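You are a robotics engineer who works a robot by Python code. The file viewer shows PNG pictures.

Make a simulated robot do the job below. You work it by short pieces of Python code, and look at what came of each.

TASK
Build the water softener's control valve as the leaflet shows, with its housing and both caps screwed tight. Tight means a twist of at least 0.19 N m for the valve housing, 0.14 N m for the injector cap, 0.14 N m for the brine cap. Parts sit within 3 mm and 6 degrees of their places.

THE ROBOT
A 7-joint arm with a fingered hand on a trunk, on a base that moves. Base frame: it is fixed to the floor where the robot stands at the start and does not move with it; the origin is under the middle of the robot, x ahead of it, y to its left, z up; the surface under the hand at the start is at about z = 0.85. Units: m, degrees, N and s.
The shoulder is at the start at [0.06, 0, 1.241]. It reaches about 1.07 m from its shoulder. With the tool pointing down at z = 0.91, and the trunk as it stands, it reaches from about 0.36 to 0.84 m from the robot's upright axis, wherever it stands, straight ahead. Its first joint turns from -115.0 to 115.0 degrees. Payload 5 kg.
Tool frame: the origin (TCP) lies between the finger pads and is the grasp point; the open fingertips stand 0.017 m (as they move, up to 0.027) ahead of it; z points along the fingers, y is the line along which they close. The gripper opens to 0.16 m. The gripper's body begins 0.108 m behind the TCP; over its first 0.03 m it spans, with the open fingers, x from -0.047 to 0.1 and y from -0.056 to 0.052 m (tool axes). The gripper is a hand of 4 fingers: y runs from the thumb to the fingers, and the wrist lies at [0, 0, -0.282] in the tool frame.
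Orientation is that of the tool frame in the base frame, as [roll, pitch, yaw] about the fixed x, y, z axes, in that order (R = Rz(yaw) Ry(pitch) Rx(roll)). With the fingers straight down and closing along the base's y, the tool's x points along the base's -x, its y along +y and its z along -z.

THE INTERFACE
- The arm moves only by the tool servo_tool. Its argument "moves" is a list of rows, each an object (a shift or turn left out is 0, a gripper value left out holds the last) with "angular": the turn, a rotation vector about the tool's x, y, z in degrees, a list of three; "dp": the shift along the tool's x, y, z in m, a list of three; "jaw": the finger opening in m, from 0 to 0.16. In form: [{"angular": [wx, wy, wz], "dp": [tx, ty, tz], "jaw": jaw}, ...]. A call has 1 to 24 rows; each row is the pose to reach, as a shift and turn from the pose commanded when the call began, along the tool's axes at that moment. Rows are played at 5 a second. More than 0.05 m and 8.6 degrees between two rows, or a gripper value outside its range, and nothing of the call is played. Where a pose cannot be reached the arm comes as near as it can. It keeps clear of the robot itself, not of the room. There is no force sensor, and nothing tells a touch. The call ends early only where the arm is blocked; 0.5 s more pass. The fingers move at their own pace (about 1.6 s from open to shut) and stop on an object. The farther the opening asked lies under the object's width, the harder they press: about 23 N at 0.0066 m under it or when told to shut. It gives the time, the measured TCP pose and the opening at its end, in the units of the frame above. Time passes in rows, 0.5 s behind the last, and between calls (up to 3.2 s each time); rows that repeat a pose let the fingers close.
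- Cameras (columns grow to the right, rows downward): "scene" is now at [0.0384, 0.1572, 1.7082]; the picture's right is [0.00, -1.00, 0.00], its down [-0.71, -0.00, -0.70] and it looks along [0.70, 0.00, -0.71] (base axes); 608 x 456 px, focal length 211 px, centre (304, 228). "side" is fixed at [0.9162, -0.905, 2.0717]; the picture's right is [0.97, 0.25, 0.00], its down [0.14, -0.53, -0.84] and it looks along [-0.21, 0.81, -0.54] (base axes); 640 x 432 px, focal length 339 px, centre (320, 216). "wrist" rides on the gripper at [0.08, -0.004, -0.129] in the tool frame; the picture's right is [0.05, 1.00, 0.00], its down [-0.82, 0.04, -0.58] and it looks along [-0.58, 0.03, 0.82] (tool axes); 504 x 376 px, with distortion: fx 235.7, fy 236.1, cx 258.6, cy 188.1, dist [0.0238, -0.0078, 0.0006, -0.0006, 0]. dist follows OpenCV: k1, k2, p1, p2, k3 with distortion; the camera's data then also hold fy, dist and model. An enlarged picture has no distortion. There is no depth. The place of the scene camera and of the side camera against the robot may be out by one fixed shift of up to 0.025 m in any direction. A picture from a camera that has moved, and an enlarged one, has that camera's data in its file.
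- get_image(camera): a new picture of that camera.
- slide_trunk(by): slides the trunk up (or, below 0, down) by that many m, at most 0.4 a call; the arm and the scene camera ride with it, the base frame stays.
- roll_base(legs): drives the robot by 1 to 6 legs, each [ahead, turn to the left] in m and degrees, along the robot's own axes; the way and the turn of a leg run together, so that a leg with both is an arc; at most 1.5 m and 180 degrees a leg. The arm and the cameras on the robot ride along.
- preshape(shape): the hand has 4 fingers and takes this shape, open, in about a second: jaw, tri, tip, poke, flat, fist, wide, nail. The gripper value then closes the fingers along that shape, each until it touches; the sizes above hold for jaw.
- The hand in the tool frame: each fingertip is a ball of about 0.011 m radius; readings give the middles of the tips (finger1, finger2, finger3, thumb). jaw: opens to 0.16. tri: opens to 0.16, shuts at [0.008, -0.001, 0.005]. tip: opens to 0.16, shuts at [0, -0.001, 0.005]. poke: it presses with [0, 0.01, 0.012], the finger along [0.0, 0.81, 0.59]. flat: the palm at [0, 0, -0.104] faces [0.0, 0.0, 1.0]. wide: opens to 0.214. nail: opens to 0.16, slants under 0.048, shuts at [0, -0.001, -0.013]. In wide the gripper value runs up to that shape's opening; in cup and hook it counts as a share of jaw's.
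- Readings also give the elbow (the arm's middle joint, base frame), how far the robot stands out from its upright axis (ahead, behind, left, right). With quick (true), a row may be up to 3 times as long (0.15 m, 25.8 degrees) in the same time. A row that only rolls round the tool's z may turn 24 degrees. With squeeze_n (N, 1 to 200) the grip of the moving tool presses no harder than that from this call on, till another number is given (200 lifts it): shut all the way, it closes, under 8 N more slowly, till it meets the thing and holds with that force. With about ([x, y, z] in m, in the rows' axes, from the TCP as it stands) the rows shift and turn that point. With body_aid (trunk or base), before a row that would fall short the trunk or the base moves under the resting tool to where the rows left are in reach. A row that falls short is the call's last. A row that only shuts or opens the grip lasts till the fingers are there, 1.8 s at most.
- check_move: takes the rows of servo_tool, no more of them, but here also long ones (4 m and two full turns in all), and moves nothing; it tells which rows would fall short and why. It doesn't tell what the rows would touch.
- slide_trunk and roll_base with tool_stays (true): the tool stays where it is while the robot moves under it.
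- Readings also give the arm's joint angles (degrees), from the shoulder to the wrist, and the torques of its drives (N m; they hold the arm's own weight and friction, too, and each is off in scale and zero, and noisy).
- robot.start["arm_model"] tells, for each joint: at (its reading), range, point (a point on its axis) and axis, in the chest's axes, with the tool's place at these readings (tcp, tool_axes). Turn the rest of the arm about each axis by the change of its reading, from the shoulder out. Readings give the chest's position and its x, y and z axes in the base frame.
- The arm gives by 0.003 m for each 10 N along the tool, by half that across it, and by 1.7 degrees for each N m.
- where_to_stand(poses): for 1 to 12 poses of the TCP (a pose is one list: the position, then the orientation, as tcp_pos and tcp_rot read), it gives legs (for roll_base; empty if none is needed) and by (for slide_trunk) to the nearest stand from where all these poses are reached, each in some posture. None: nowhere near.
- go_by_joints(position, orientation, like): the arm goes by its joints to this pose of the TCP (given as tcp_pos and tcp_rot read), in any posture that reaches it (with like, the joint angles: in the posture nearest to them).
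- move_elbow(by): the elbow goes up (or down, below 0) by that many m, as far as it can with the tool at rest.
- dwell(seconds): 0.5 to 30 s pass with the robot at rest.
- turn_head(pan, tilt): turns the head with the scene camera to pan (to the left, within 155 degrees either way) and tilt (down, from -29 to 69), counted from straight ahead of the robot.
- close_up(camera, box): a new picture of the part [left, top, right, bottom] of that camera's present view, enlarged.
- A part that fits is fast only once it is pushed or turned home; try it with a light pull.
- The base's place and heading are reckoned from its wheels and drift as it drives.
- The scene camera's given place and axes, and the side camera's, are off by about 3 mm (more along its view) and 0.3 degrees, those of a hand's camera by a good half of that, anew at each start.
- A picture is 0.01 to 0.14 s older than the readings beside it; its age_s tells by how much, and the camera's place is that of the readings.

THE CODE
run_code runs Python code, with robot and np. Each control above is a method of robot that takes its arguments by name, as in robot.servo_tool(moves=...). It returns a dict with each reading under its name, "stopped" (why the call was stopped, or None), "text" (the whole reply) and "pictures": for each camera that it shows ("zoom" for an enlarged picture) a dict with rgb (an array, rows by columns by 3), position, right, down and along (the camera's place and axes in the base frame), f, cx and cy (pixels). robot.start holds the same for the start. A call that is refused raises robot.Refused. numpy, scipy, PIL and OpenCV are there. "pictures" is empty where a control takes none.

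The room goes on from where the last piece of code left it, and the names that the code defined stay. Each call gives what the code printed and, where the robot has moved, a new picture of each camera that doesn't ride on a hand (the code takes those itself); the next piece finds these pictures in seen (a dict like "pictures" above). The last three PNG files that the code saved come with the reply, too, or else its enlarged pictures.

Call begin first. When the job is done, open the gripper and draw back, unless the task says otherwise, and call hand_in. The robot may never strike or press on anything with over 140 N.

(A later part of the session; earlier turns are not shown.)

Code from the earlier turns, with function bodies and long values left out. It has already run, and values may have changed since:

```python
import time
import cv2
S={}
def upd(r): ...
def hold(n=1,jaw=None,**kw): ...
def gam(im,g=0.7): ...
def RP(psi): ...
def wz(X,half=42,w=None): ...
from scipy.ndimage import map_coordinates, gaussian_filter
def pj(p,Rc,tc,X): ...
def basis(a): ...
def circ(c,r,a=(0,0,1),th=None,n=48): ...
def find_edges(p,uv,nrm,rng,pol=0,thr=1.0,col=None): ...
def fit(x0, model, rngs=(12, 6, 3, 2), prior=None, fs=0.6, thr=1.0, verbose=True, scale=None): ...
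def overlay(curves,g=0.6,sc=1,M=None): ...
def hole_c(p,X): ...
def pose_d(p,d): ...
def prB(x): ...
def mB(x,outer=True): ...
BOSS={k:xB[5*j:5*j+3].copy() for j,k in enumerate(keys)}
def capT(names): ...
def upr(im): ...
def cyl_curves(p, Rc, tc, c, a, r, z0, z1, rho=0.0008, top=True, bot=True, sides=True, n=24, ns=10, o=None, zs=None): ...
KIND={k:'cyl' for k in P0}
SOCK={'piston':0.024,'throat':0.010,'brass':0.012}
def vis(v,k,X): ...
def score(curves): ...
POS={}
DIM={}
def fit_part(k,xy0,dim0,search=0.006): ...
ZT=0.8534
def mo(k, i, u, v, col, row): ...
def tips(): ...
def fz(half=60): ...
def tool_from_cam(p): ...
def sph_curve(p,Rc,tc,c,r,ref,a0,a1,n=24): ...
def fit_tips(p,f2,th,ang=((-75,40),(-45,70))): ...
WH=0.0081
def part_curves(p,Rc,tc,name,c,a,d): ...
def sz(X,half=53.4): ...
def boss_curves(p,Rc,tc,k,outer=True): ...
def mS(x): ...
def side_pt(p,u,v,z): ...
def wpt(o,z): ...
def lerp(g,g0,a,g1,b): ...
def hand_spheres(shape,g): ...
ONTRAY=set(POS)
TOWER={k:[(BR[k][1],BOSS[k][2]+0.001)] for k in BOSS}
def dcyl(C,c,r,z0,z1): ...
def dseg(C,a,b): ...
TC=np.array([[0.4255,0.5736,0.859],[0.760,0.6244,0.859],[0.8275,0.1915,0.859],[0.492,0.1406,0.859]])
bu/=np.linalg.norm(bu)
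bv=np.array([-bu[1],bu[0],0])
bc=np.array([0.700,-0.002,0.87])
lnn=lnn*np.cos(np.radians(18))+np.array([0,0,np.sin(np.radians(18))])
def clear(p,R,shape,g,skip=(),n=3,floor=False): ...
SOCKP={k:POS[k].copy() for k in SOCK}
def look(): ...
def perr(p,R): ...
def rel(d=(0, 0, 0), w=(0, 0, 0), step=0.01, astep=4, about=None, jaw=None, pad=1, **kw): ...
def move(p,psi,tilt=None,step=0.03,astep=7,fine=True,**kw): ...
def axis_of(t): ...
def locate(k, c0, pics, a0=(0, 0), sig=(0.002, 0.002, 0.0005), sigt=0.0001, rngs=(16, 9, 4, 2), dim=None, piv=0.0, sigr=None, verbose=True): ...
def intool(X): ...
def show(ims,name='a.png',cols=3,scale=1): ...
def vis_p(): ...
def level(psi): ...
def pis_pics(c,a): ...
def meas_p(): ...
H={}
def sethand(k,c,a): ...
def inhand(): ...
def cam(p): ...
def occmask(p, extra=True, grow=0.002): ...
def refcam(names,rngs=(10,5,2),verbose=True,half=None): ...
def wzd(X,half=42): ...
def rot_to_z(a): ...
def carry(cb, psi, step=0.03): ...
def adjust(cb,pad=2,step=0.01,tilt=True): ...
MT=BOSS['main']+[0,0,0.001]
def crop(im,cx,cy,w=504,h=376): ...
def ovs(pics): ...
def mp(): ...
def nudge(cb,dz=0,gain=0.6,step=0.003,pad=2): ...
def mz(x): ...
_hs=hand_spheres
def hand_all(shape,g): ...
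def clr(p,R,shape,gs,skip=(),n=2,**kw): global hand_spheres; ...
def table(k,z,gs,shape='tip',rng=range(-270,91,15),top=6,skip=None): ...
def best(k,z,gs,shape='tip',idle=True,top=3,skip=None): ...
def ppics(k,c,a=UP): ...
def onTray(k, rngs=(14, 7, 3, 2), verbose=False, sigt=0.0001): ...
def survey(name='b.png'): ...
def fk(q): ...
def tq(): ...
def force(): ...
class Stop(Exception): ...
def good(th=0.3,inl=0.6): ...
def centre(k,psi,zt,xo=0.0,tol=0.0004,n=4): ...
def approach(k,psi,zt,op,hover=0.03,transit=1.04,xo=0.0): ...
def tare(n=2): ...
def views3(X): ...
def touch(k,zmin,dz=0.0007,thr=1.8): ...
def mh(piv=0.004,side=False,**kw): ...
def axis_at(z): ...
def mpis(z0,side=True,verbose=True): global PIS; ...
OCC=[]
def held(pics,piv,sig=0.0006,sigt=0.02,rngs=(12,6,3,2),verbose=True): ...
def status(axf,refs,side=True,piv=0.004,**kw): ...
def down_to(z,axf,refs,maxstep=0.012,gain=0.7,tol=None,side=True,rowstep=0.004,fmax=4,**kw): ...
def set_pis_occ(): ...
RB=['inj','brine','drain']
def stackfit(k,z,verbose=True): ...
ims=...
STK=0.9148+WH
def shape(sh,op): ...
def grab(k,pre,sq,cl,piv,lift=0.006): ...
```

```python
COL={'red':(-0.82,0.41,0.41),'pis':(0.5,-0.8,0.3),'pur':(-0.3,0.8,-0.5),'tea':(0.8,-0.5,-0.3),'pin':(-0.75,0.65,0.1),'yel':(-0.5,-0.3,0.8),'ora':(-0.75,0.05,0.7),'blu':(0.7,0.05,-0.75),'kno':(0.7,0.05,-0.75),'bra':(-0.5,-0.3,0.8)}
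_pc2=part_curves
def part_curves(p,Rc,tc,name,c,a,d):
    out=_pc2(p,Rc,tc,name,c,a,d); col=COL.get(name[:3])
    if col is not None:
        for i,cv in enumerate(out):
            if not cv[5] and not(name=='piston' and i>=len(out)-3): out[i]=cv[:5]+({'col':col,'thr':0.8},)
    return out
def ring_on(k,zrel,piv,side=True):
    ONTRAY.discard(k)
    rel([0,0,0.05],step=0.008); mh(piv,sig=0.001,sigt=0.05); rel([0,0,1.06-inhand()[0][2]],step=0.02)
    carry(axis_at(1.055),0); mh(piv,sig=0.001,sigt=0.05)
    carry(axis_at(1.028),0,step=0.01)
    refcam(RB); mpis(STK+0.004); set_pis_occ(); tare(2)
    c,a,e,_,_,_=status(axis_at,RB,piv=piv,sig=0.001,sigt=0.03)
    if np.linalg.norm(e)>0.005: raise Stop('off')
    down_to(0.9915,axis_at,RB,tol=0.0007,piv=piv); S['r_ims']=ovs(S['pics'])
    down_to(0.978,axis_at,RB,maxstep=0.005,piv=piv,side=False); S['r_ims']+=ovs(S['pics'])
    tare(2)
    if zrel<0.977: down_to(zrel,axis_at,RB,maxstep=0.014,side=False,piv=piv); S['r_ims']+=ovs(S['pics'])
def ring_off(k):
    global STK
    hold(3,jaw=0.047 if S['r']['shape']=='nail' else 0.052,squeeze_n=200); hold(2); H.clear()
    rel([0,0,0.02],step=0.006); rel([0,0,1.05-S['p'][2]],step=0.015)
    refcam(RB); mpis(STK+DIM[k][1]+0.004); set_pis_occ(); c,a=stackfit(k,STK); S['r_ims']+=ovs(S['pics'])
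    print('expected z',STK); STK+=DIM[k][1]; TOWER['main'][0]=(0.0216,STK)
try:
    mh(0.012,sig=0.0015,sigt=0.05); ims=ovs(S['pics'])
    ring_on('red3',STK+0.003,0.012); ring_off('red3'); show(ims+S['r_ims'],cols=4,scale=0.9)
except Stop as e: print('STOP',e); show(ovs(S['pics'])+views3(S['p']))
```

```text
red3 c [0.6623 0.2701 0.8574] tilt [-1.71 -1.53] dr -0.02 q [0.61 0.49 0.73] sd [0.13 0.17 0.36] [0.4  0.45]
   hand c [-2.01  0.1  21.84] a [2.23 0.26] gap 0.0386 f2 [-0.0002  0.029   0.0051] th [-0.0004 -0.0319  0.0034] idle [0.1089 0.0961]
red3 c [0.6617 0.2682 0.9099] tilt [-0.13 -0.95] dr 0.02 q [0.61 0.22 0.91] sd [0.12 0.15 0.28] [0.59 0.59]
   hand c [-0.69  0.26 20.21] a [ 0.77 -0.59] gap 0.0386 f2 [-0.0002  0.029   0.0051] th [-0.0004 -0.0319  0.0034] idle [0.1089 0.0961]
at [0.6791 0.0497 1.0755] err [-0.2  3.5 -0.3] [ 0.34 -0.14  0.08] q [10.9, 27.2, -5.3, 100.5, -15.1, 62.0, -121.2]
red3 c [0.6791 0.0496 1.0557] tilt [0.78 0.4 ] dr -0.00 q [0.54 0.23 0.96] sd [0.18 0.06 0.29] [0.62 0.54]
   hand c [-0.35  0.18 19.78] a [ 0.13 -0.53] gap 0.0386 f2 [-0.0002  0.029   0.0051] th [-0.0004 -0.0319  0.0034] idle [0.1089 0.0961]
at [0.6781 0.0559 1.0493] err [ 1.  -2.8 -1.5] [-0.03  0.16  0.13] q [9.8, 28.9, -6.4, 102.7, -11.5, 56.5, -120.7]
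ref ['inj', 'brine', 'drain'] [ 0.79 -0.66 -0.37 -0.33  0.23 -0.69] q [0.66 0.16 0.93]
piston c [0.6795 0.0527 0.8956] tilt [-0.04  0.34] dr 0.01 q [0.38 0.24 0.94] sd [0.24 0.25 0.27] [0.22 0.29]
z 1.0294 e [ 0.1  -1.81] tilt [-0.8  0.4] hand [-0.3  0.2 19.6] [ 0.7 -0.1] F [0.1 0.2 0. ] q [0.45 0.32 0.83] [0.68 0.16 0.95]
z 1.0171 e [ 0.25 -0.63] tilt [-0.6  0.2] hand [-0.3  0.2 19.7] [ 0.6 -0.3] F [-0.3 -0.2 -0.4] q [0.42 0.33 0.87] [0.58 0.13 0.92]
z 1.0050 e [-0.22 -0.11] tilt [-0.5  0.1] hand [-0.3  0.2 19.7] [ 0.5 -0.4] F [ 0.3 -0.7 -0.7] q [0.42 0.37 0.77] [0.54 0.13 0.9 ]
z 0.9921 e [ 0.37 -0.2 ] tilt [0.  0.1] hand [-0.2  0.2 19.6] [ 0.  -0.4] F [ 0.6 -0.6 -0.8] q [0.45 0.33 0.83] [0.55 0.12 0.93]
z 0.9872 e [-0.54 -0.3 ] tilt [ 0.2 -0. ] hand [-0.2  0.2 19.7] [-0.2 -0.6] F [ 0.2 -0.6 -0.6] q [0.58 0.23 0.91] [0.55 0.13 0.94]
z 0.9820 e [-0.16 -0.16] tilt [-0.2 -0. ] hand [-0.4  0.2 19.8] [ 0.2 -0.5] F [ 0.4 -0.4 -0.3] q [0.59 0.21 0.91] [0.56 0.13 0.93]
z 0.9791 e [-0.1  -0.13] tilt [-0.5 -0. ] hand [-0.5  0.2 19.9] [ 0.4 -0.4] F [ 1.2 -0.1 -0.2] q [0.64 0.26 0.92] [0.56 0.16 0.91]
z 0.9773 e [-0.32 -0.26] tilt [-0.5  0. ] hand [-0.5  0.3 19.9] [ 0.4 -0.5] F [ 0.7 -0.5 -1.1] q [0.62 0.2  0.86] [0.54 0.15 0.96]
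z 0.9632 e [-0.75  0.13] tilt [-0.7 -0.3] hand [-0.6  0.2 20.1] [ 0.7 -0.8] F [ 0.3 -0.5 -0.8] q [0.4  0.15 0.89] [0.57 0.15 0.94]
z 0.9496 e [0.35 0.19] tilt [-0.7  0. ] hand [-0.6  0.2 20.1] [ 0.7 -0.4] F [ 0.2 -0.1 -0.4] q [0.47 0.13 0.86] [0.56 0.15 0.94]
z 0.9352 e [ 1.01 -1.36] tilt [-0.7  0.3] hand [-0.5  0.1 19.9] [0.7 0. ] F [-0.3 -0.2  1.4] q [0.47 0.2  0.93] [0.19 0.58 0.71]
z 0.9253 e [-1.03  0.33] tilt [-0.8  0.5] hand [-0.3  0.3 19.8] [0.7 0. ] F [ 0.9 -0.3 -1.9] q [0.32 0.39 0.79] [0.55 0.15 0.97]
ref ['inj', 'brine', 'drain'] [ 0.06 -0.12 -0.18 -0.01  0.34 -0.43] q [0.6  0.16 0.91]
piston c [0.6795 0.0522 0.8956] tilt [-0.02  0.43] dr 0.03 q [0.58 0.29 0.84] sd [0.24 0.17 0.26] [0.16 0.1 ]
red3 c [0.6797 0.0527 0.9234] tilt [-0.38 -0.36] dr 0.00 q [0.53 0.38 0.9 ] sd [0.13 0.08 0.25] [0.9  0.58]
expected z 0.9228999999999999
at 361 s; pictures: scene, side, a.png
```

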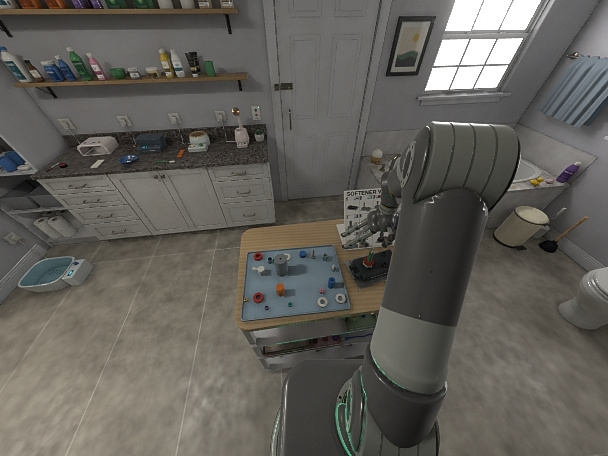

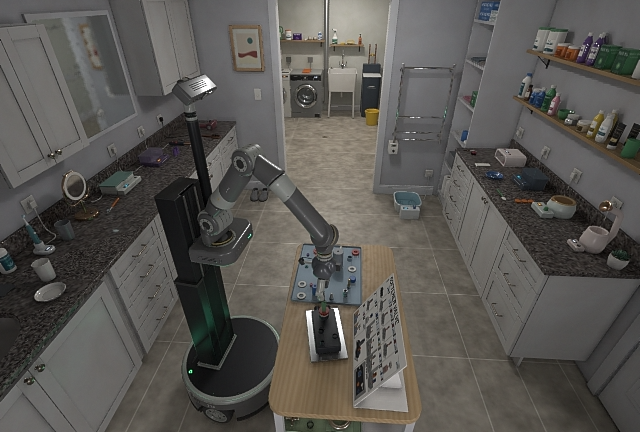

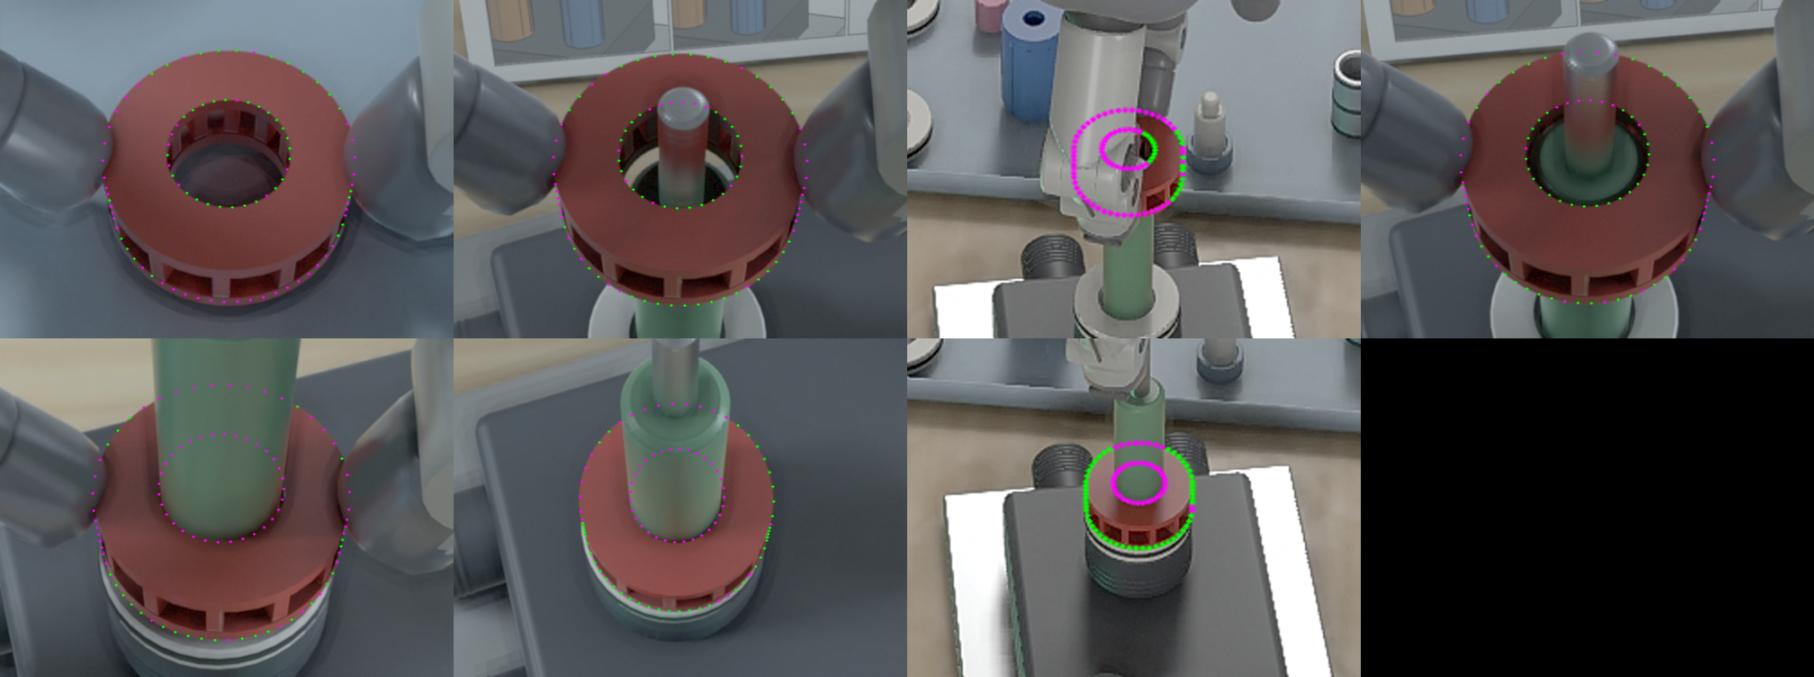

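```python
try:
    move([0.60,0.20,1.06],30,fine=False)
    approach('w3',35,0.0200,0.052)
    grab('w3',0.046,4,0.026,0.007,lift=0.004)
    show(S['g_ims']+views3(POS['w3'])[:1])
except Stop as e: print('STOP',e); show(ovs(S['pics'])+views3(POS['w3']))
```

```text
at [0.5982 0.2006 1.0599] err [ 1.8 -0.6  0.1] [-0.18  0.05  0.05] q [2.8, 16.9, 4.0, 120.0, -14.7, 50.2, -129.0]
at [0.5171 0.2554 1.0402] err [-0.7 -0.4 -0.2] [ 0.1  -0.07 -0.18] q [-2.3, 10.6, 7.9, 133.0, -13.4, 42.7, -122.3]
high [ 2.5 -0.1 -0.2] [0.75 0.22 1.  ]
at [0.5167 0.2539 0.9005] err [-0.4  1.1  2.9] [ 0.08  0.15 -0.09] q [-6.6, 31.0, 3.4, 133.9, -11.3, 17.4, -111.4]
hover [ 1.3 -1.1 -0.6] [0.72 0.14 0.9 ]
 e [-0.23 -1.07 -7.09] lev [-0.01  0.15 -0.13] q [0.64 0.21 0.88] F [ 0.  -0.6 -0.1]
 e [-0.37 -0.73 -1.73] lev [ 0.12  0.09 -0.03] q [0.69 0.16 0.85] F [ 0.1  1.  -0.7]
 e [0.11 0.74 0.28] lev [ 0.04  0.15 -0.09] q [0.7  0.29 0.86] F [ 0.1 -0.4 -0.3]
 e [0.   0.64 0.12] lev [ 0.04  0.18 -0.1 ] q [0.66 0.21 0.91] F [ 0.4  0.6 -0.7]
closed gap 0.0323 f2 [0.0005 0.027  0.0064] th [ 0.     -0.0271  0.0043] idle [0.1118 0.1048] [ 0.5  1.2 -0. ]
  on tray: hand [-0.4  0.6 20.6] [-0.1 -0.4] [0.59 0.22 0.87]
w3 c [0.5187 0.2528 0.8524] tilt [ 0.11 -0.31] dr -0.05 q [0.59 0.21 0.94] sd [0.22 0.16 0.53] [0.48 0.54]
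   hand c [ 0.05 -2.24 24.09] a [ 0.02 -0.44] gap 0.0261 f2 [-0.0003  0.0219  0.0056] th [ 0.0004 -0.024   0.0034] idle [0.1177 0.1129]
at 376 s; pictures: scene, side, a.png
```

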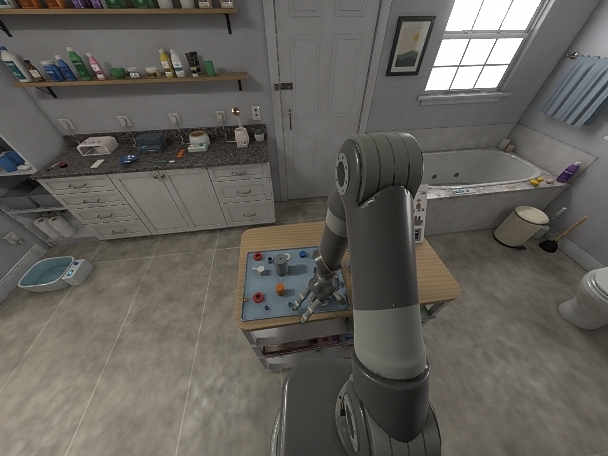

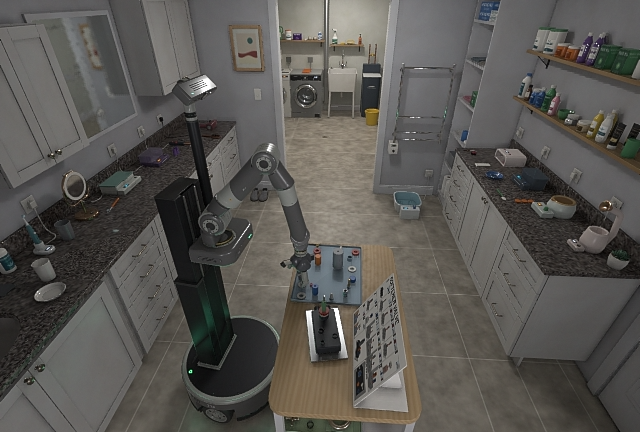

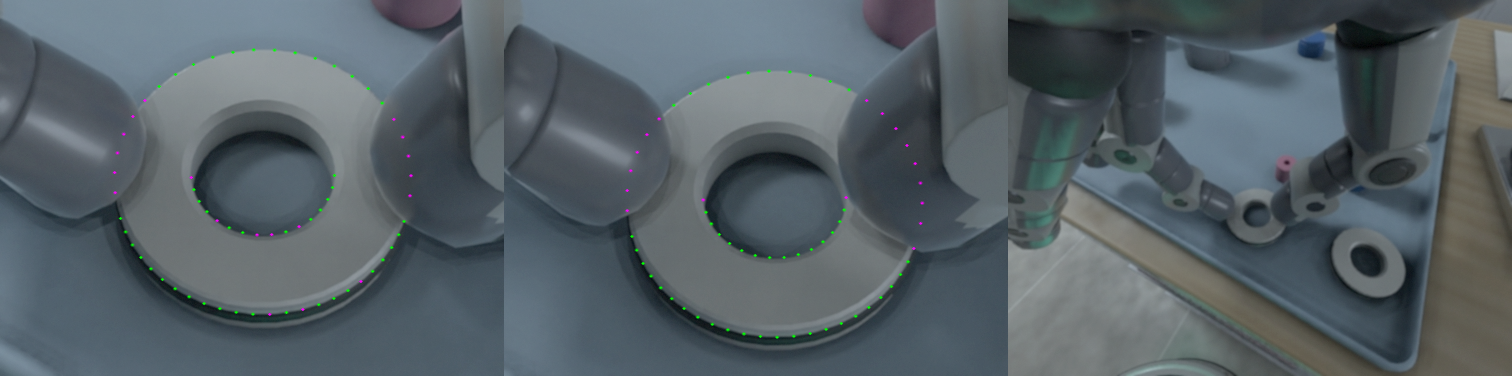

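```python
H.clear(); hold(2,jaw=0.052,squeeze_n=200); look()
c,a,pics=onTray('w3',rngs=(30,14,7,3,2),verbose=True); POS['w3']=np.r_[c[:2],ZT]
import heapq
def make_sdf(skip):
    def sdf(C):
        D=[]
        for k in ONTRAY:
            if k in skip: continue
            d=DIM[k]; D.append(dcyl(C,POS[k],d[0]+(0.003 if KIND[k]=='pin' else 0),0.85,ZT+d[1]))
            if KIND[k]=='pin': D.append(dcyl(C,POS[k],d[2],0.85,ZT+d[3]))
            if k=='elbow': D.append(dseg(C,POS[k]+[0,0,0.027],POS[k]+[-0.002,0.04,0.027])-0.007)
        for k in SOCK:
            if k not in ONTRAY: D.append(dcyl(C,SOCKP[k],DIM[k][0]+0.004,0.85,ZT+SOCK[k]))
        for i in range(4): D.append(dseg(C,TC[i],TC[(i+1)%4])-0.003)
        for k in TOWER:
            for rr,zz in TOWER[k]: D.append(dcyl(C,BOSS[k],rr,0.85,zz))
        D.append(np.linalg.norm(np.maximum(np.abs(np.stack([(C-bc)@bu,(C-bc)@bv,C[:,2]-0.87],1))-[0.115,0.051,0.025],0),axis=1))
        D.append(np.where((C[:,1]<0.18),(C-[0.796,0.1371,0.852])@lnn,1))
        return np.min(D,0)
    gx=np.arange(0.25,1.0,0.003); gy=np.arange(-0.05,0.80,0.003); gz=np.arange(0.853,1.06,0.003)
    G=np.stack(np.meshgrid(gx,gy,gz,indexing='ij'),-1); V=sdf(G.reshape(-1,3)).reshape(G.shape[:3]).astype(np.float32)
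    return lambda C: map_coordinates(V,((C.reshape(-1,3)-[0.25,-0.05,0.853])/0.003).T,order=1,mode='nearest').reshape(C.shape[:-1])
def cmap(sdf,xs,ys,psis,shape,gs,z,idle=True):
    Hs=np.vstack([(hand_all(shape,g) if idle else _hs(shape,g))[0] for g in gs]); Hs=np.unique(np.round(Hs,4),axis=0)
    P=np.stack(np.meshgrid(xs,ys,[z],indexing='ij'),-1)[:,:,0]
    return np.stack([(sdf(P[:,:,None,:]+(Hs[:,:3]@RP(ps).T))-Hs[:,3]).min(-1) for ps in psis],-1)
PS=np.arange(-270,90,5)
def plan_slide(k,mg=0.004,goal=0.008):
    sdf=make_sdf([k]); d=0.005
    xs=POS[k][0]+d*np.arange(-45,46); ys=POS[k][1]+d*np.arange(-50,51); xs=xs[(xs>0.46)&(xs<0.80)]; ys=ys[(ys>0.15)&(ys<0.56)]
    Ct=cmap(sdf,xs,ys,PS,'tip',[0.046,0.036],ZT+0.020); Cn=cmap(sdf,xs,ys,PS,'nail',[0.047,0.036],ZT+0.001)
    P=np.stack(np.meshgrid(xs,ys,[ZT+0.005],indexing='ij'),-1)[:,:,0]; Cr=sdf(P)-0.0215
    i0=np.argmin(abs(xs-POS[k][0])); j0=np.argmin(abs(ys-POS[k][1]))
    pq=[(200*max(0,0.012-Ct[i0,j0,m])*10,(i0,j0,m),None) for m in range(len(PS)) if Ct[i0,j0,m]>=mg]; heapq.heapify(pq); par={}
    while pq:
        cst,n,pp=heapq.heappop(pq)
        if n in par: continue
        par[n]=pp; i,j,m=n
        if Cn[i,j].max()>=goal and Ct[i,j,m]>0.007:
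            path=[]
            while n: path.append((xs[n[0]],ys[n[1]],PS[n[2]],Ct[n],Cr[n[:2]])); n=par[n]
            return np.array(path[::-1]),PS[Cn[i,j].argmax()],Cn[i,j].max()
        for di in(-1,0,1):
            for dj in(-1,0,1):
                for dm in(-1,0,1):
                    q=(i+di,j+dj,m+dm)
                    if q in par or not(0<=q[0]<len(xs) and 0<=q[1]<len(ys) and 0<=q[2]<len(PS)): continue
                    if Ct[q]<mg or Cr[q[:2]]<0.004: continue
                    heapq.heappush(pq,(cst+np.sqrt(di*di+dj*dj+1.5*dm*dm)*(1+300*max(0,0.012-min(Ct[q],Cr[q[:2]]))),q,n))
t0=time.time(); res=plan_slide('w3'); print(res,time.time()-t0)
```

```text
w3 c [0.5187 0.2529 0.8522] tilt [0. 0.] dr -0.00 q [0.65 0.21 0.88] sd [0.08 0.07 0.19] [0.01 0.01]
(array([[  0.5187,   0.2529, -20.    ,   0.0126,   0.0162],
       [  0.5187,   0.2579, -20.    ,   0.0133,   0.0163],
       [  0.5187,   0.2629, -25.    ,   0.0116,   0.0166],
       [  0.5237,   0.2679, -30.    ,   0.014 ,   0.0125],
       [  0.5237,   0.2729, -35.    ,   0.013 ,   0.0139],
       [  0.5237,   0.2779, -40.    ,   0.0117,   0.0158],
       [  0.5287,   0.2829, -40.    ,   0.0167,   0.014 ],
       [  0.5337,   0.2879, -40.    ,   0.0189,   0.0133],
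       [  0.5387,   0.2929, -40.    ,   0.0183,   0.0137]]), np.int64(-35), np.float64(0.008878913208842277)) 69.94656872749329
at 377 s; pictures: scene, side, 1122_zoom.png
```

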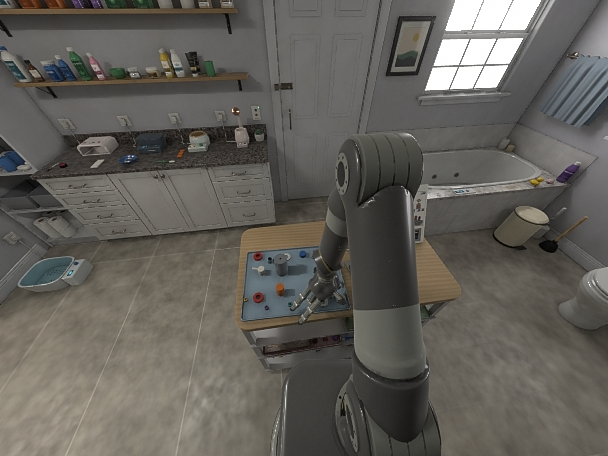

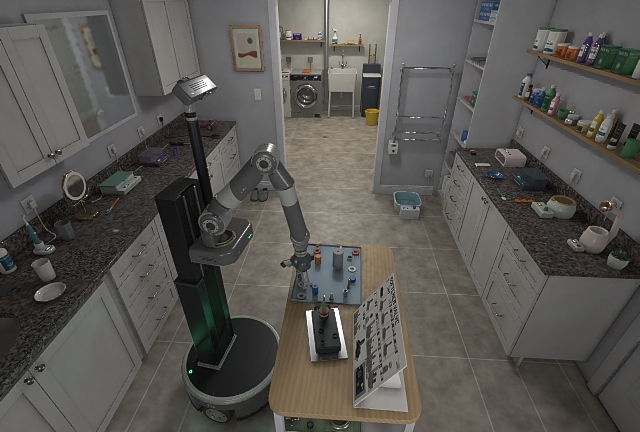

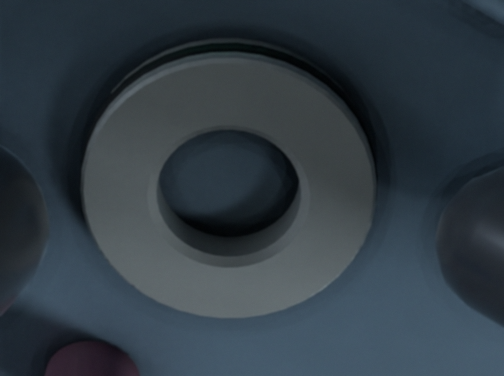

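```python
def slide(k,path,seg=3):
    hold(2,jaw=0.046); hold(4,jaw=0.033,squeeze_n=2.5); hold(2); look(); print(tips())
    c,a,pics=onTray(k); t0=intool(c); print('hand',np.round(t0*1000,1)); z0=0.0202; pts=list(path[seg::seg])
    if (len(path)-1)%seg: pts.append(path[-1])
    for x,y,psi,_,_ in pts:
        c,a,pics=onTray(k); e=np.array([x-c[0],y-c[1],np.clip((z0-intool(c)[2])*0.7,-0.001,0.001)])
        rel(e,level(psi),step=0.003,astep=3,pad=1); S['psi']=psi
        POS[k]=np.r_[(S['p']+S['R']@t0)[:2],ZT]; c,a,pics=onTray(k,rngs=(25,12,6,3)); S['pics']=pics; POS[k]=np.r_[c[:2],ZT]; F=force()
        print(' at',POS[k],'hand',np.round(intool(c)*1000,1),'F',np.round(F,1),np.round(S['q'],2),S['r']['finger_gap']); good()
        if np.linalg.norm((intool(c)-t0)[:2])>0.004 or np.linalg.norm(F)>8: raise Stop('slid off')
    hold(3,jaw=0.052,squeeze_n=200); rel([0,0,0.025],step=0.006)
    c,a,pics=onTray(k,rngs=(25,12,6,3)); S['pics']=pics; POS[k]=np.r_[c[:2],ZT]; print('now',POS[k]); rel([0,0,0.15],step=0.025)
try:
    rel([0,0,0.02],step=0.005)
    approach('w3',-20,0.0202,0.052,transit=0.97)
    slide('w3',res[0])
    best('w3',ZT+0.001,[0.047,0.036],'nail')
except Stop as e: print('STOP',e)
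show(ovs(S['pics'])+views3(POS['w3']))
```

```text
at [0.5181 0.2543 0.9701] err [-0.6 -0.6 -0.1] [-0.42 -0.46  0.01] q [-1.7, 20.4, 8.0, 134.1, -12.9, 30.1, -116.9]
at [0.5184 0.2511 0.9693] err [0.4 1.8 0.7] [-0.07  0.17  0.12] q [-15.6, 20.2, -6.8, 134.6, -1.6, 29.3, -71.4]
high [ 0.8 -1.6 -0.9] [0.74 0.27 0.97]
at [0.5177 0.2549 0.9042] err [ 1.  -2.  -0.6] [-0.21  0.12  0.15] q [-13.2, 30.4, -3.8, 133.8, 3.0, 18.1, -69.8]
hover [-0.3 -0.3 -0.7] [0.76 0.24 0.97]
 e [-0.03  0.58 -5.73] lev [ 0.39 -0.31  0.13] q [0.68 0.18 0.96] F [ 0.1 -0.  -0.6]
 e [-0.05 -0.64 -0.66] lev [ 0.43 -0.24  0.2 ] q [0.66 0.2  0.94] F [ 0.5  0.5 -3.3]
 e [0.97 0.4  0.44] lev [ 0.41 -0.21  0.2 ] q [0.76 0.26 0.93] F [ 0.4 -0.1 -3.1]
 e [-0.22  0.34  0.56] lev [ 0.47 -0.23  0.27] q [0.7  0.22 0.93] F [-0.1 -1.  -1.6]
gap 0.0363 f2 [-0.0002  0.0282  0.0066] th [ 0.0001 -0.0306  0.0039] idle [0.1143 0.1136]
hand [ 0.3 -0.4 19.7]
 at [0.5237 0.267  0.8534] hand [-0.  -1.3 21.4] F [-0.7 -0.2  2.2] [0.61 0.14 0.9 ] 0.0324
 at [0.531  0.2827 0.8534] hand [-0.2 -0.8 21.1] F [-0.4 -0.   0.5] [0.6  0.22 0.92] 0.0328
 at [0.5358 0.2932 0.8534] hand [-0.3 -1.  20.4] F [-1.  -1.6  4.2] [0.61 0.2  0.9 ] 0.0331
now [0.5351 0.2922 0.8534]
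w3 nail idle-in -35: 7 orange/f10
at 402 s; pictures: scene, side, a.png
```

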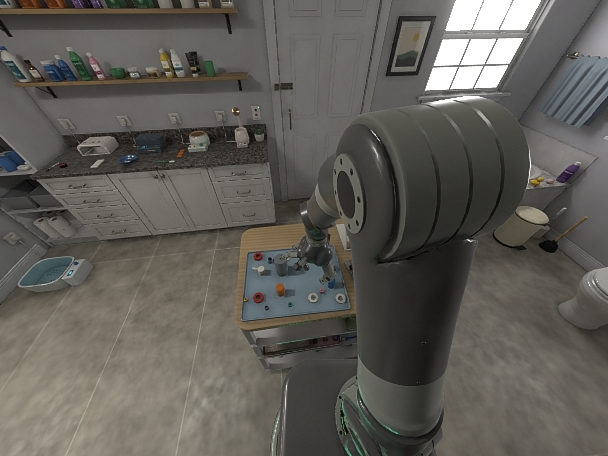

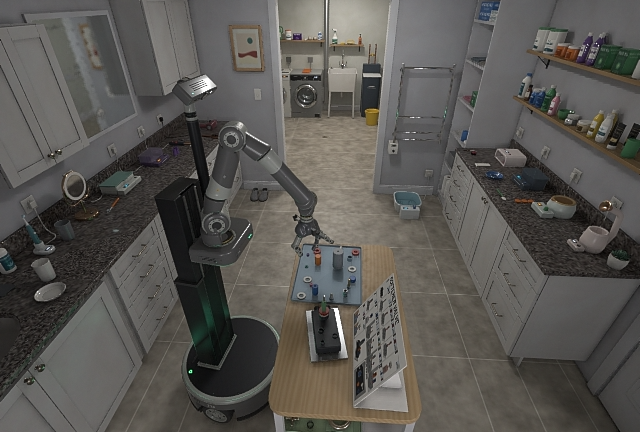

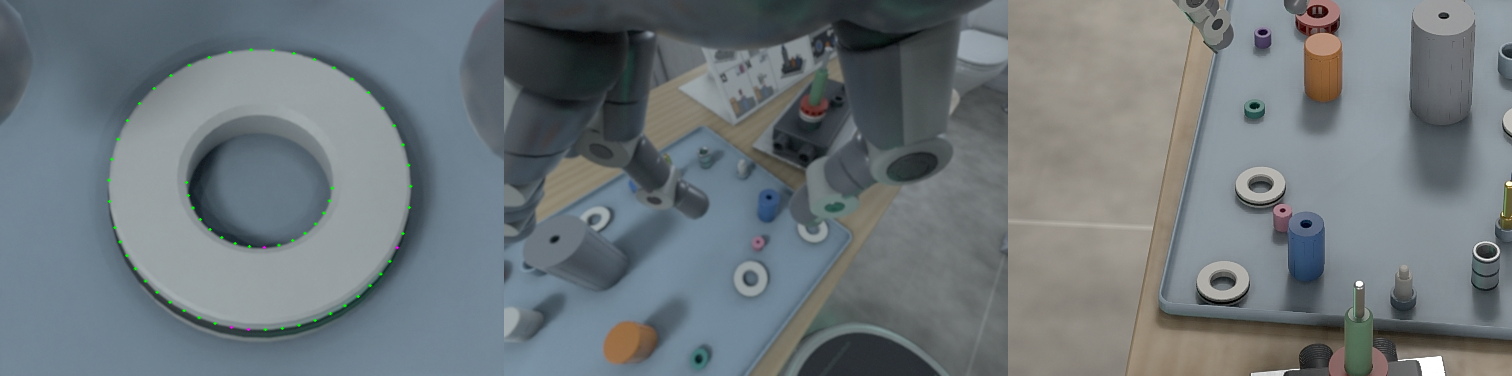

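```python
def seal_pick(k,psi):
    shape('nail',0.047); hold(2)
    approach(k,psi,0.0009,0.047,hover=0.035)
    grab(k,None,5,0.028,0.004,lift=0.008); ims=S['g_ims']
    rel([0,0,0.01],step=0.005,pad=8); mh(0.004,sig=0.001,sigt=0.05); show(ims+ovs(S['pics']))
try: seal_pick('w3',-36)
except Stop as e: print('STOP',e); show(ovs(S['pics'])+views3(S['p']))
```

```text
at [0.5358 0.2925 1.0394] err [-0.6 -0.3  0.6] [-0.01 -0.17  0.24] q [-30.1, 14.3, -16.9, 128.6, -4.6, 44.3, -55.1]
high [ 1.6  0.8 -0.2] [0.78 0.13 1.  ]
at [0.5347 0.2928 0.891 ] err [ 0.4 -0.6 -1.7] [0.01 0.11 0.29] q [-22.6, 34.5, -8.7, 129.2, 11.9, 19.8, -57.5]
hover [-0.3  1.6 -0.6] [0.74 0.15 0.97]
 e [-0.28 -0.65 -4.69] lev [ 0.08  0.05 -0.26] q [0.75 0.17 0.93] F [-0.1 -0.1  1.2]
 e [-0.47 -1.12 -0.31] lev [ 0.12  0.14 -0.14] q [0.64 0.17 1.  ] F [-0.7 -1.6  2.8]
 e [ 0.42 -0.22 -0.24] lev [ 0.07  0.25 -0.16] q [0.69 0.18 0.93] F [ 0.3 -1.1  1.3]
 e [ 0.34  0.71 -0.08] lev [-0.    0.15 -0.21] q [0.65 0.13 0.94] F [-0.4 -0.9  3.7]
closed gap 0.0345 f2 [ 0.0005  0.0278 -0.0117] th [ 0.     -0.0298 -0.0138] idle [0.1114 0.1083] [ 3.4  2.7 11.6]
  on tray: hand [0.4 0.3 3.1] [-0.4  1.4] [0.64 0.18 0.88]
w3 c [0.5346 0.2926 0.8591] tilt [0.3 1.1] dr -0.03 q [0.68 0.19 0.93] sd [0.22 0.14 0.4 ] [0.36 0.38]
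   hand c [0.17 0.27 3.46] a [0.24 1.41] gap 0.0345 f2 [ 0.0005  0.0278 -0.0117] th [ 0.     -0.0298 -0.0138] idle [0.1074 0.1033]
w3 c [0.5366 0.2919 0.8685] tilt [0.33 1.38] dr -0.03 q [0.62 0.27 0.96] sd [0.21 0.14 0.39] [0.37 0.4 ]
   hand c [0.1  0.26 3.55] a [0.36 1.38] gap 0.0342 f2 [ 0.0005  0.0278 -0.0117] th [ 0.     -0.0298 -0.0138] idle [0.1074 0.1016]
at 420 s; pictures: scene, side, a.png
```

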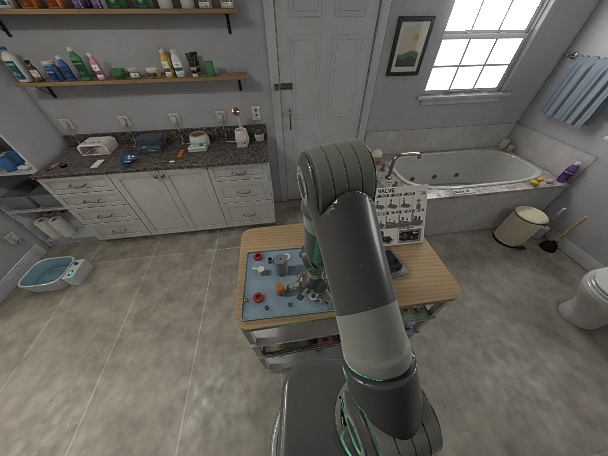

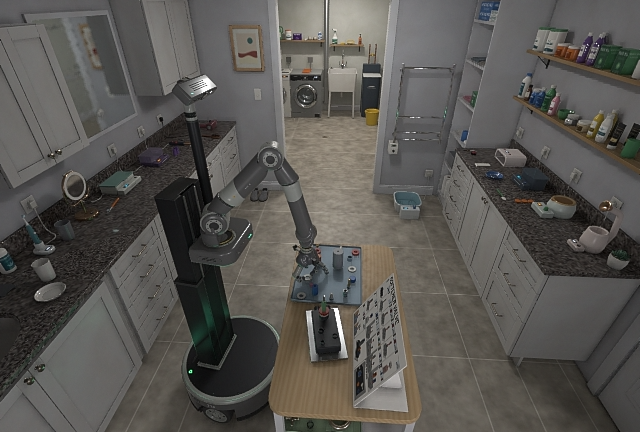

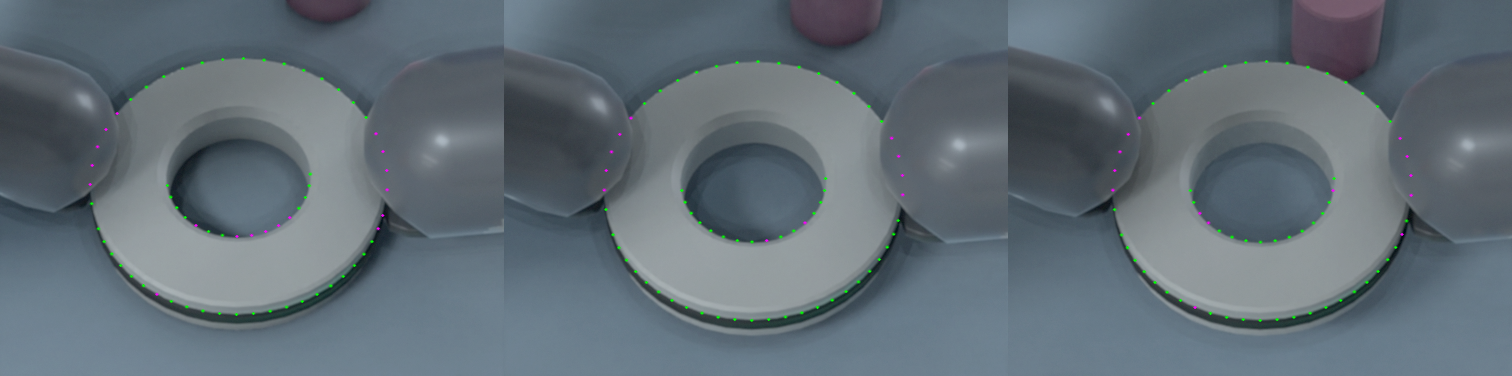

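```python
try:
    ring_on('w3',STK+0.003,0.004); ring_off('w3'); show(S['r_ims'],cols=3)
except Stop as e: print('STOP',e); show(ovs(S['pics'])+views3(S['p']))
for k in ['red1','red2']:
    best(k,ZT+0.020,[0.050,0.036],top=1)
```

```text
w3 c [0.5349 0.2931 0.9187] tilt [0.4  1.45] dr -0.03 q [0.65 0.38 0.87] sd [0.21 0.15 0.4 ] [0.4  0.44]
   hand c [0.09 0.27 3.6 ] a [0.35 1.55] gap 0.0342 f2 [ 0.0005  0.0278 -0.0117] th [ 0.     -0.0298 -0.0138] idle [0.1074 0.1016]
at [0.679  0.0525 1.0574] err [0.5 0.6 1.1] [ 0.09 -0.08 -0.04] q [4.3, 29.4, -15.0, 101.3, -5.1, 60.1, -128.6]
w3 c [0.6789 0.0531 1.0535] tilt [ 0.95 -0.6 ] dr -0.02 q [0.52 0.15 0.95] sd [0.26 0.06 0.42] [0.4 0.4]
   hand c [0.08 0.47 3.98] a [-0.52  0.85] gap 0.0341 f2 [ 0.0005  0.0278 -0.0117] th [ 0.     -0.0298 -0.0138] idle [0.1074 0.1016]
at [0.6805 0.0532 1.0314] err [-1.1 -0.5  0.6] [-0.05 -0.15  0.16] q [3.3, 31.4, -15.9, 102.8, -2.0, 55.3, -128.3]
ref ['inj', 'brine', 'drain'] [ 0.04 -0.35  0.32 -0.21  0.32 -0.67] q [0.68 0.14 0.95]
piston c [0.6795 0.0521 0.8956] tilt [-0.19  0.62] dr 0.04 q [0.34 0.33 0.79] sd [0.26 0.23 0.29] [0.29 0.23]
z 1.0278 e [-1.62  0.4 ] tilt [-0.7  1.1] hand [-0.1  0.2  4. ] [0.3 2. ] F [ 0.2 -0.1 -0. ] q [0.39 0.43 0.84] [0.65 0.15 0.93]
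z 1.0161 e [ 0.23 -0.42] tilt [-0.5 -0.2] hand [-0.2  0.3  4.1] [0.5 1.7] F [ 0.3  0.5 -0.8] q [0.42 0.51 0.82] [0.56 0.13 0.9 ]
z 1.0044 e [-0.64  0.44] tilt [-0.5 -0.5] hand [-0.2  0.4  4.1] [0.5 1.4] F [0.7 0.1 0.1] q [0.39 0.36 0.89] [0.57 0.11 0.92]
z 0.9925 e [-0.33 -0.44] tilt [-0.4 -0.4] hand [-0.2  0.3  4. ] [0.5 1.6] F [ 1.2  0.6 -0.5] q [0.41 0.35 0.88] [0.57 0.13 0.93]
z 0.9926 e [-0.34 -0.49] tilt [-0.4 -0.3] hand [-0.2  0.3  4. ] [0.5 1.6] F [ 0.8 -0.   0.1] q [0.37 0.31 0.9 ] [0.54 0.13 0.94]
z 0.9913 e [ 0.96 -0.66] tilt [ 0.4 -1.2] hand [-0.1  0.5  4.2] [-0.3  0.7] F [ 1.5  0.2 -1.2] q [0.42 0.22 0.94] [0.57 0.12 0.93]
z 0.9911 e [ 0.63 -0.1 ] tilt [-0.  -0.2] hand [0.  0.4 4.1] [-0.5  0.7] F [1.4 0.2 0.6] q [0.39 0.29 0.94] [0.56 0.16 0.94]
z 0.9860 e [-0.52 -0.46] tilt [-0.1 -0.2] hand [-0.   0.4  4.1] [-0.4  0.7] F [ 1.3  0.2 -0.8] q [0.55 0.2  0.98] [0.58 0.17 0.95]
z 0.9811 e [0.44 0.48] tilt [-0.1 -0.1] hand [-0.   0.4  4.2] [-0.4  0.8] F [1.5 0.  0.1] q [0.44 0.18 0.94] [0.55 0.13 0.94]
z 0.9774 e [0.6  0.42] tilt [-0.1 -0.1] hand [-0.1  0.5  4.2] [-0.4  0.7] F [ 1.3 -0.  -1.7] q [0.41 0.22 0.94] [0.56 0.15 0.92]
z 0.9636 e [ 0.   -0.89] tilt [ 0.  -0.1] hand [-0.1  0.5  4.3] [-0.5  0.8] F [0.3 0.5 0.3] q [0.36 0.15 0.93] [0.59 0.16 0.92]
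z 0.9491 e [-1.19 -0.21] tilt [0.3 0. ] hand [-0.   0.4  4.3] [-0.7  0.9] F [-0.1  0.2 -0.1] q [0.36 0.13 1.  ] [0.55 0.14 0.95]
z 0.9400 e [ 0.19 -0.42] tilt [ 0.1 -0.2] hand [-0.1  0.5  4.4] [-0.5  0.7] F [ 0.4  0.2 -0.3] q [0.42 0.28 0.97] [0.48 0.2  0.94]
ref ['inj', 'brine', 'drain'] [ 0.23 -0.79  0.17 -0.32 -0.33 -0.41] q [0.78 0.17 0.95]
piston c [0.6794 0.0523 0.8957] tilt [0.02 0.42] dr 0.01 q [0.57 0.4  0.84] sd [0.25 0.21 0.25] [0.17 0.12]
w3 c [0.6799 0.0529 0.9367] tilt [-0.35 -0.18] dr 0.06 q [0.56 0.34 0.93] sd [0.13 0.1  0.23] [0.67 0.68]
expected z 0.9371999999999999
red1 tip idle-in -205: 2 rim/f3in | -120: 4 house/f30 | -35: 1 pur/th0 | -10: 4 rim/f3in
red2 tip idle-in -150: 6 rim/th0 | 30: 5 rim/f20
at 447 s; pictures: scene, side, a.png
```

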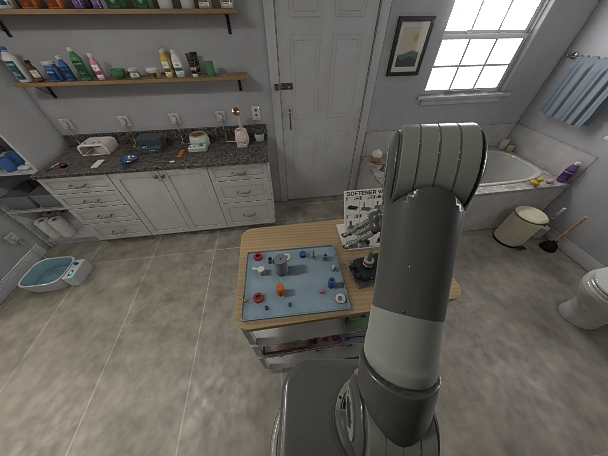

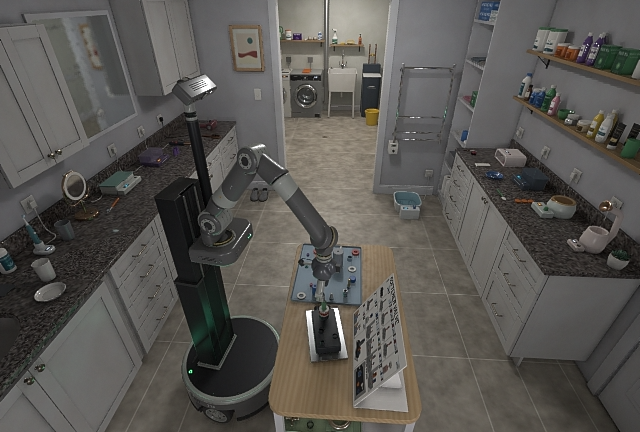

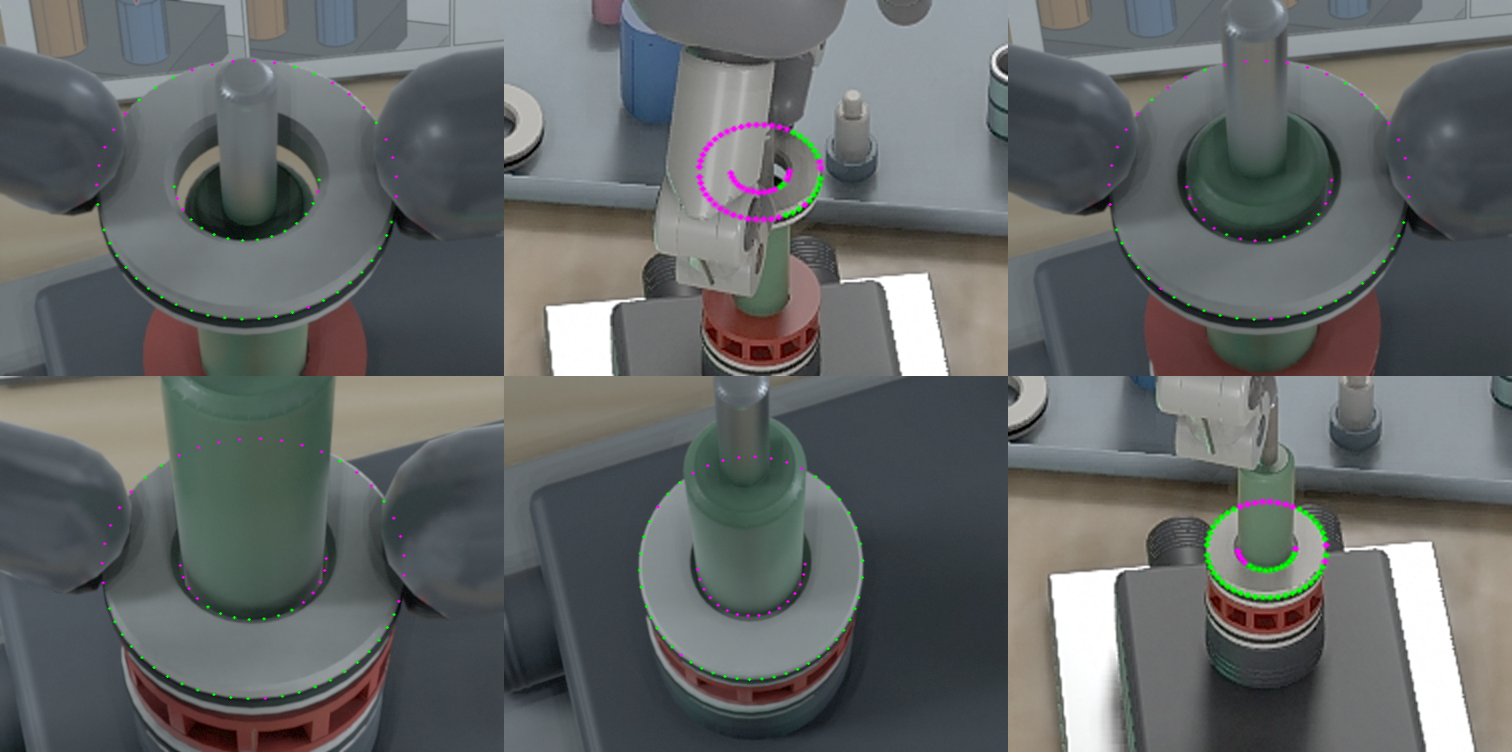

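```python
try:
    move([0.68,0.25,1.06],20,fine=False); shape('tip',0.050)
    print(clr(np.r_[POS['red2'][:2],ZT+0.02],RP(30),'tip',[0.05,0.036],skip=['red2'],n=4))
    approach('red2',30,0.0202,0.050)
    grab('red2',0.046,6,0.026,0.012)
    show(S['g_ims']+views3(POS['red2'])[:1])
except Stop as e: print('STOP',e); show(ovs(S['pics'])+views3(S['p']))
```

```text
at [0.6795 0.2529 1.0604] err [ 0.5 -2.9 -0.4] [0.12 0.2  0.05] q [-13.5, 27.0, -9.3, 103.9, -10.0, 57.6, -121.8]
[(5, 'rim', 'f20'), (23, 'sockpiston', 'th1'), (43, 'elbow', 'f1in'), (54, 'house', 'cam')]
at [0.7361 0.5636 1.0428] err [ 0.   2.8 -2.8] [-0.21  0.08 -0.1 ] q [-33.8, 51.4, -4.7, 63.4, -17.5, 77.0, -110.5]
high [0.8 0.7 0.4] [0.67 0.22 0.94]
at [0.736  0.5674 0.9021] err [ 0.1 -0.9  1.5] [ 0.03 -0.07  0.08] q [-33.9, 62.7, -4.3, 63.5, -12.3, 63.3, -106.1]
hover [ 0.8  0.4 -0.1] [0.78 0.28 0.94]
 e [ 0.01  0.83 -4.38] lev [-0.06 -0.11 -0.03] q [0.78 0.29 0.92] F [-0.3 -0.2  1.3]
 e [-0.4   0.15 -1.1 ] lev [ 0.03 -0.15 -0.  ] q [0.79 0.28 0.99] F [-0.5 -0.5  0.4]
 e [-0.47 -0.05  0.2 ] lev [-0.09 -0.1   0.09] q [0.79 0.36 0.95] F [-0.1 -0.2  0.9]
 e [ 0.49 -0.26 -0.64] lev [ 0.01 -0.04 -0.07] q [0.78 0.27 0.94] F [0.4 0.1 0.4]
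closed gap 0.0379 f2 [0.0007 0.0293 0.0061] th [ 0.0002 -0.0317  0.0045] idle [0.0972 0.0979] [-0.3 -0.6  0.4]
  on tray: hand [-0.6 -0.7 20.9] [0.5 0.4] [0.72 0.18 0.95]
red2 c [0.7393 0.5684 0.8563] tilt [-2.87 -0.76] dr -0.03 q [0.53 0.52 0.73] sd [0.2  0.14 0.4 ] [0.48 0.54]
   hand c [-2.83 -0.64 23.67] a [2.88 0.76] gap 0.0379 f2 [0.0007 0.0293 0.0061] th [ 0.0002 -0.0317  0.0045] idle [0.0972 0.0979]
at 468 s; pictures: scene, side, a.png
```

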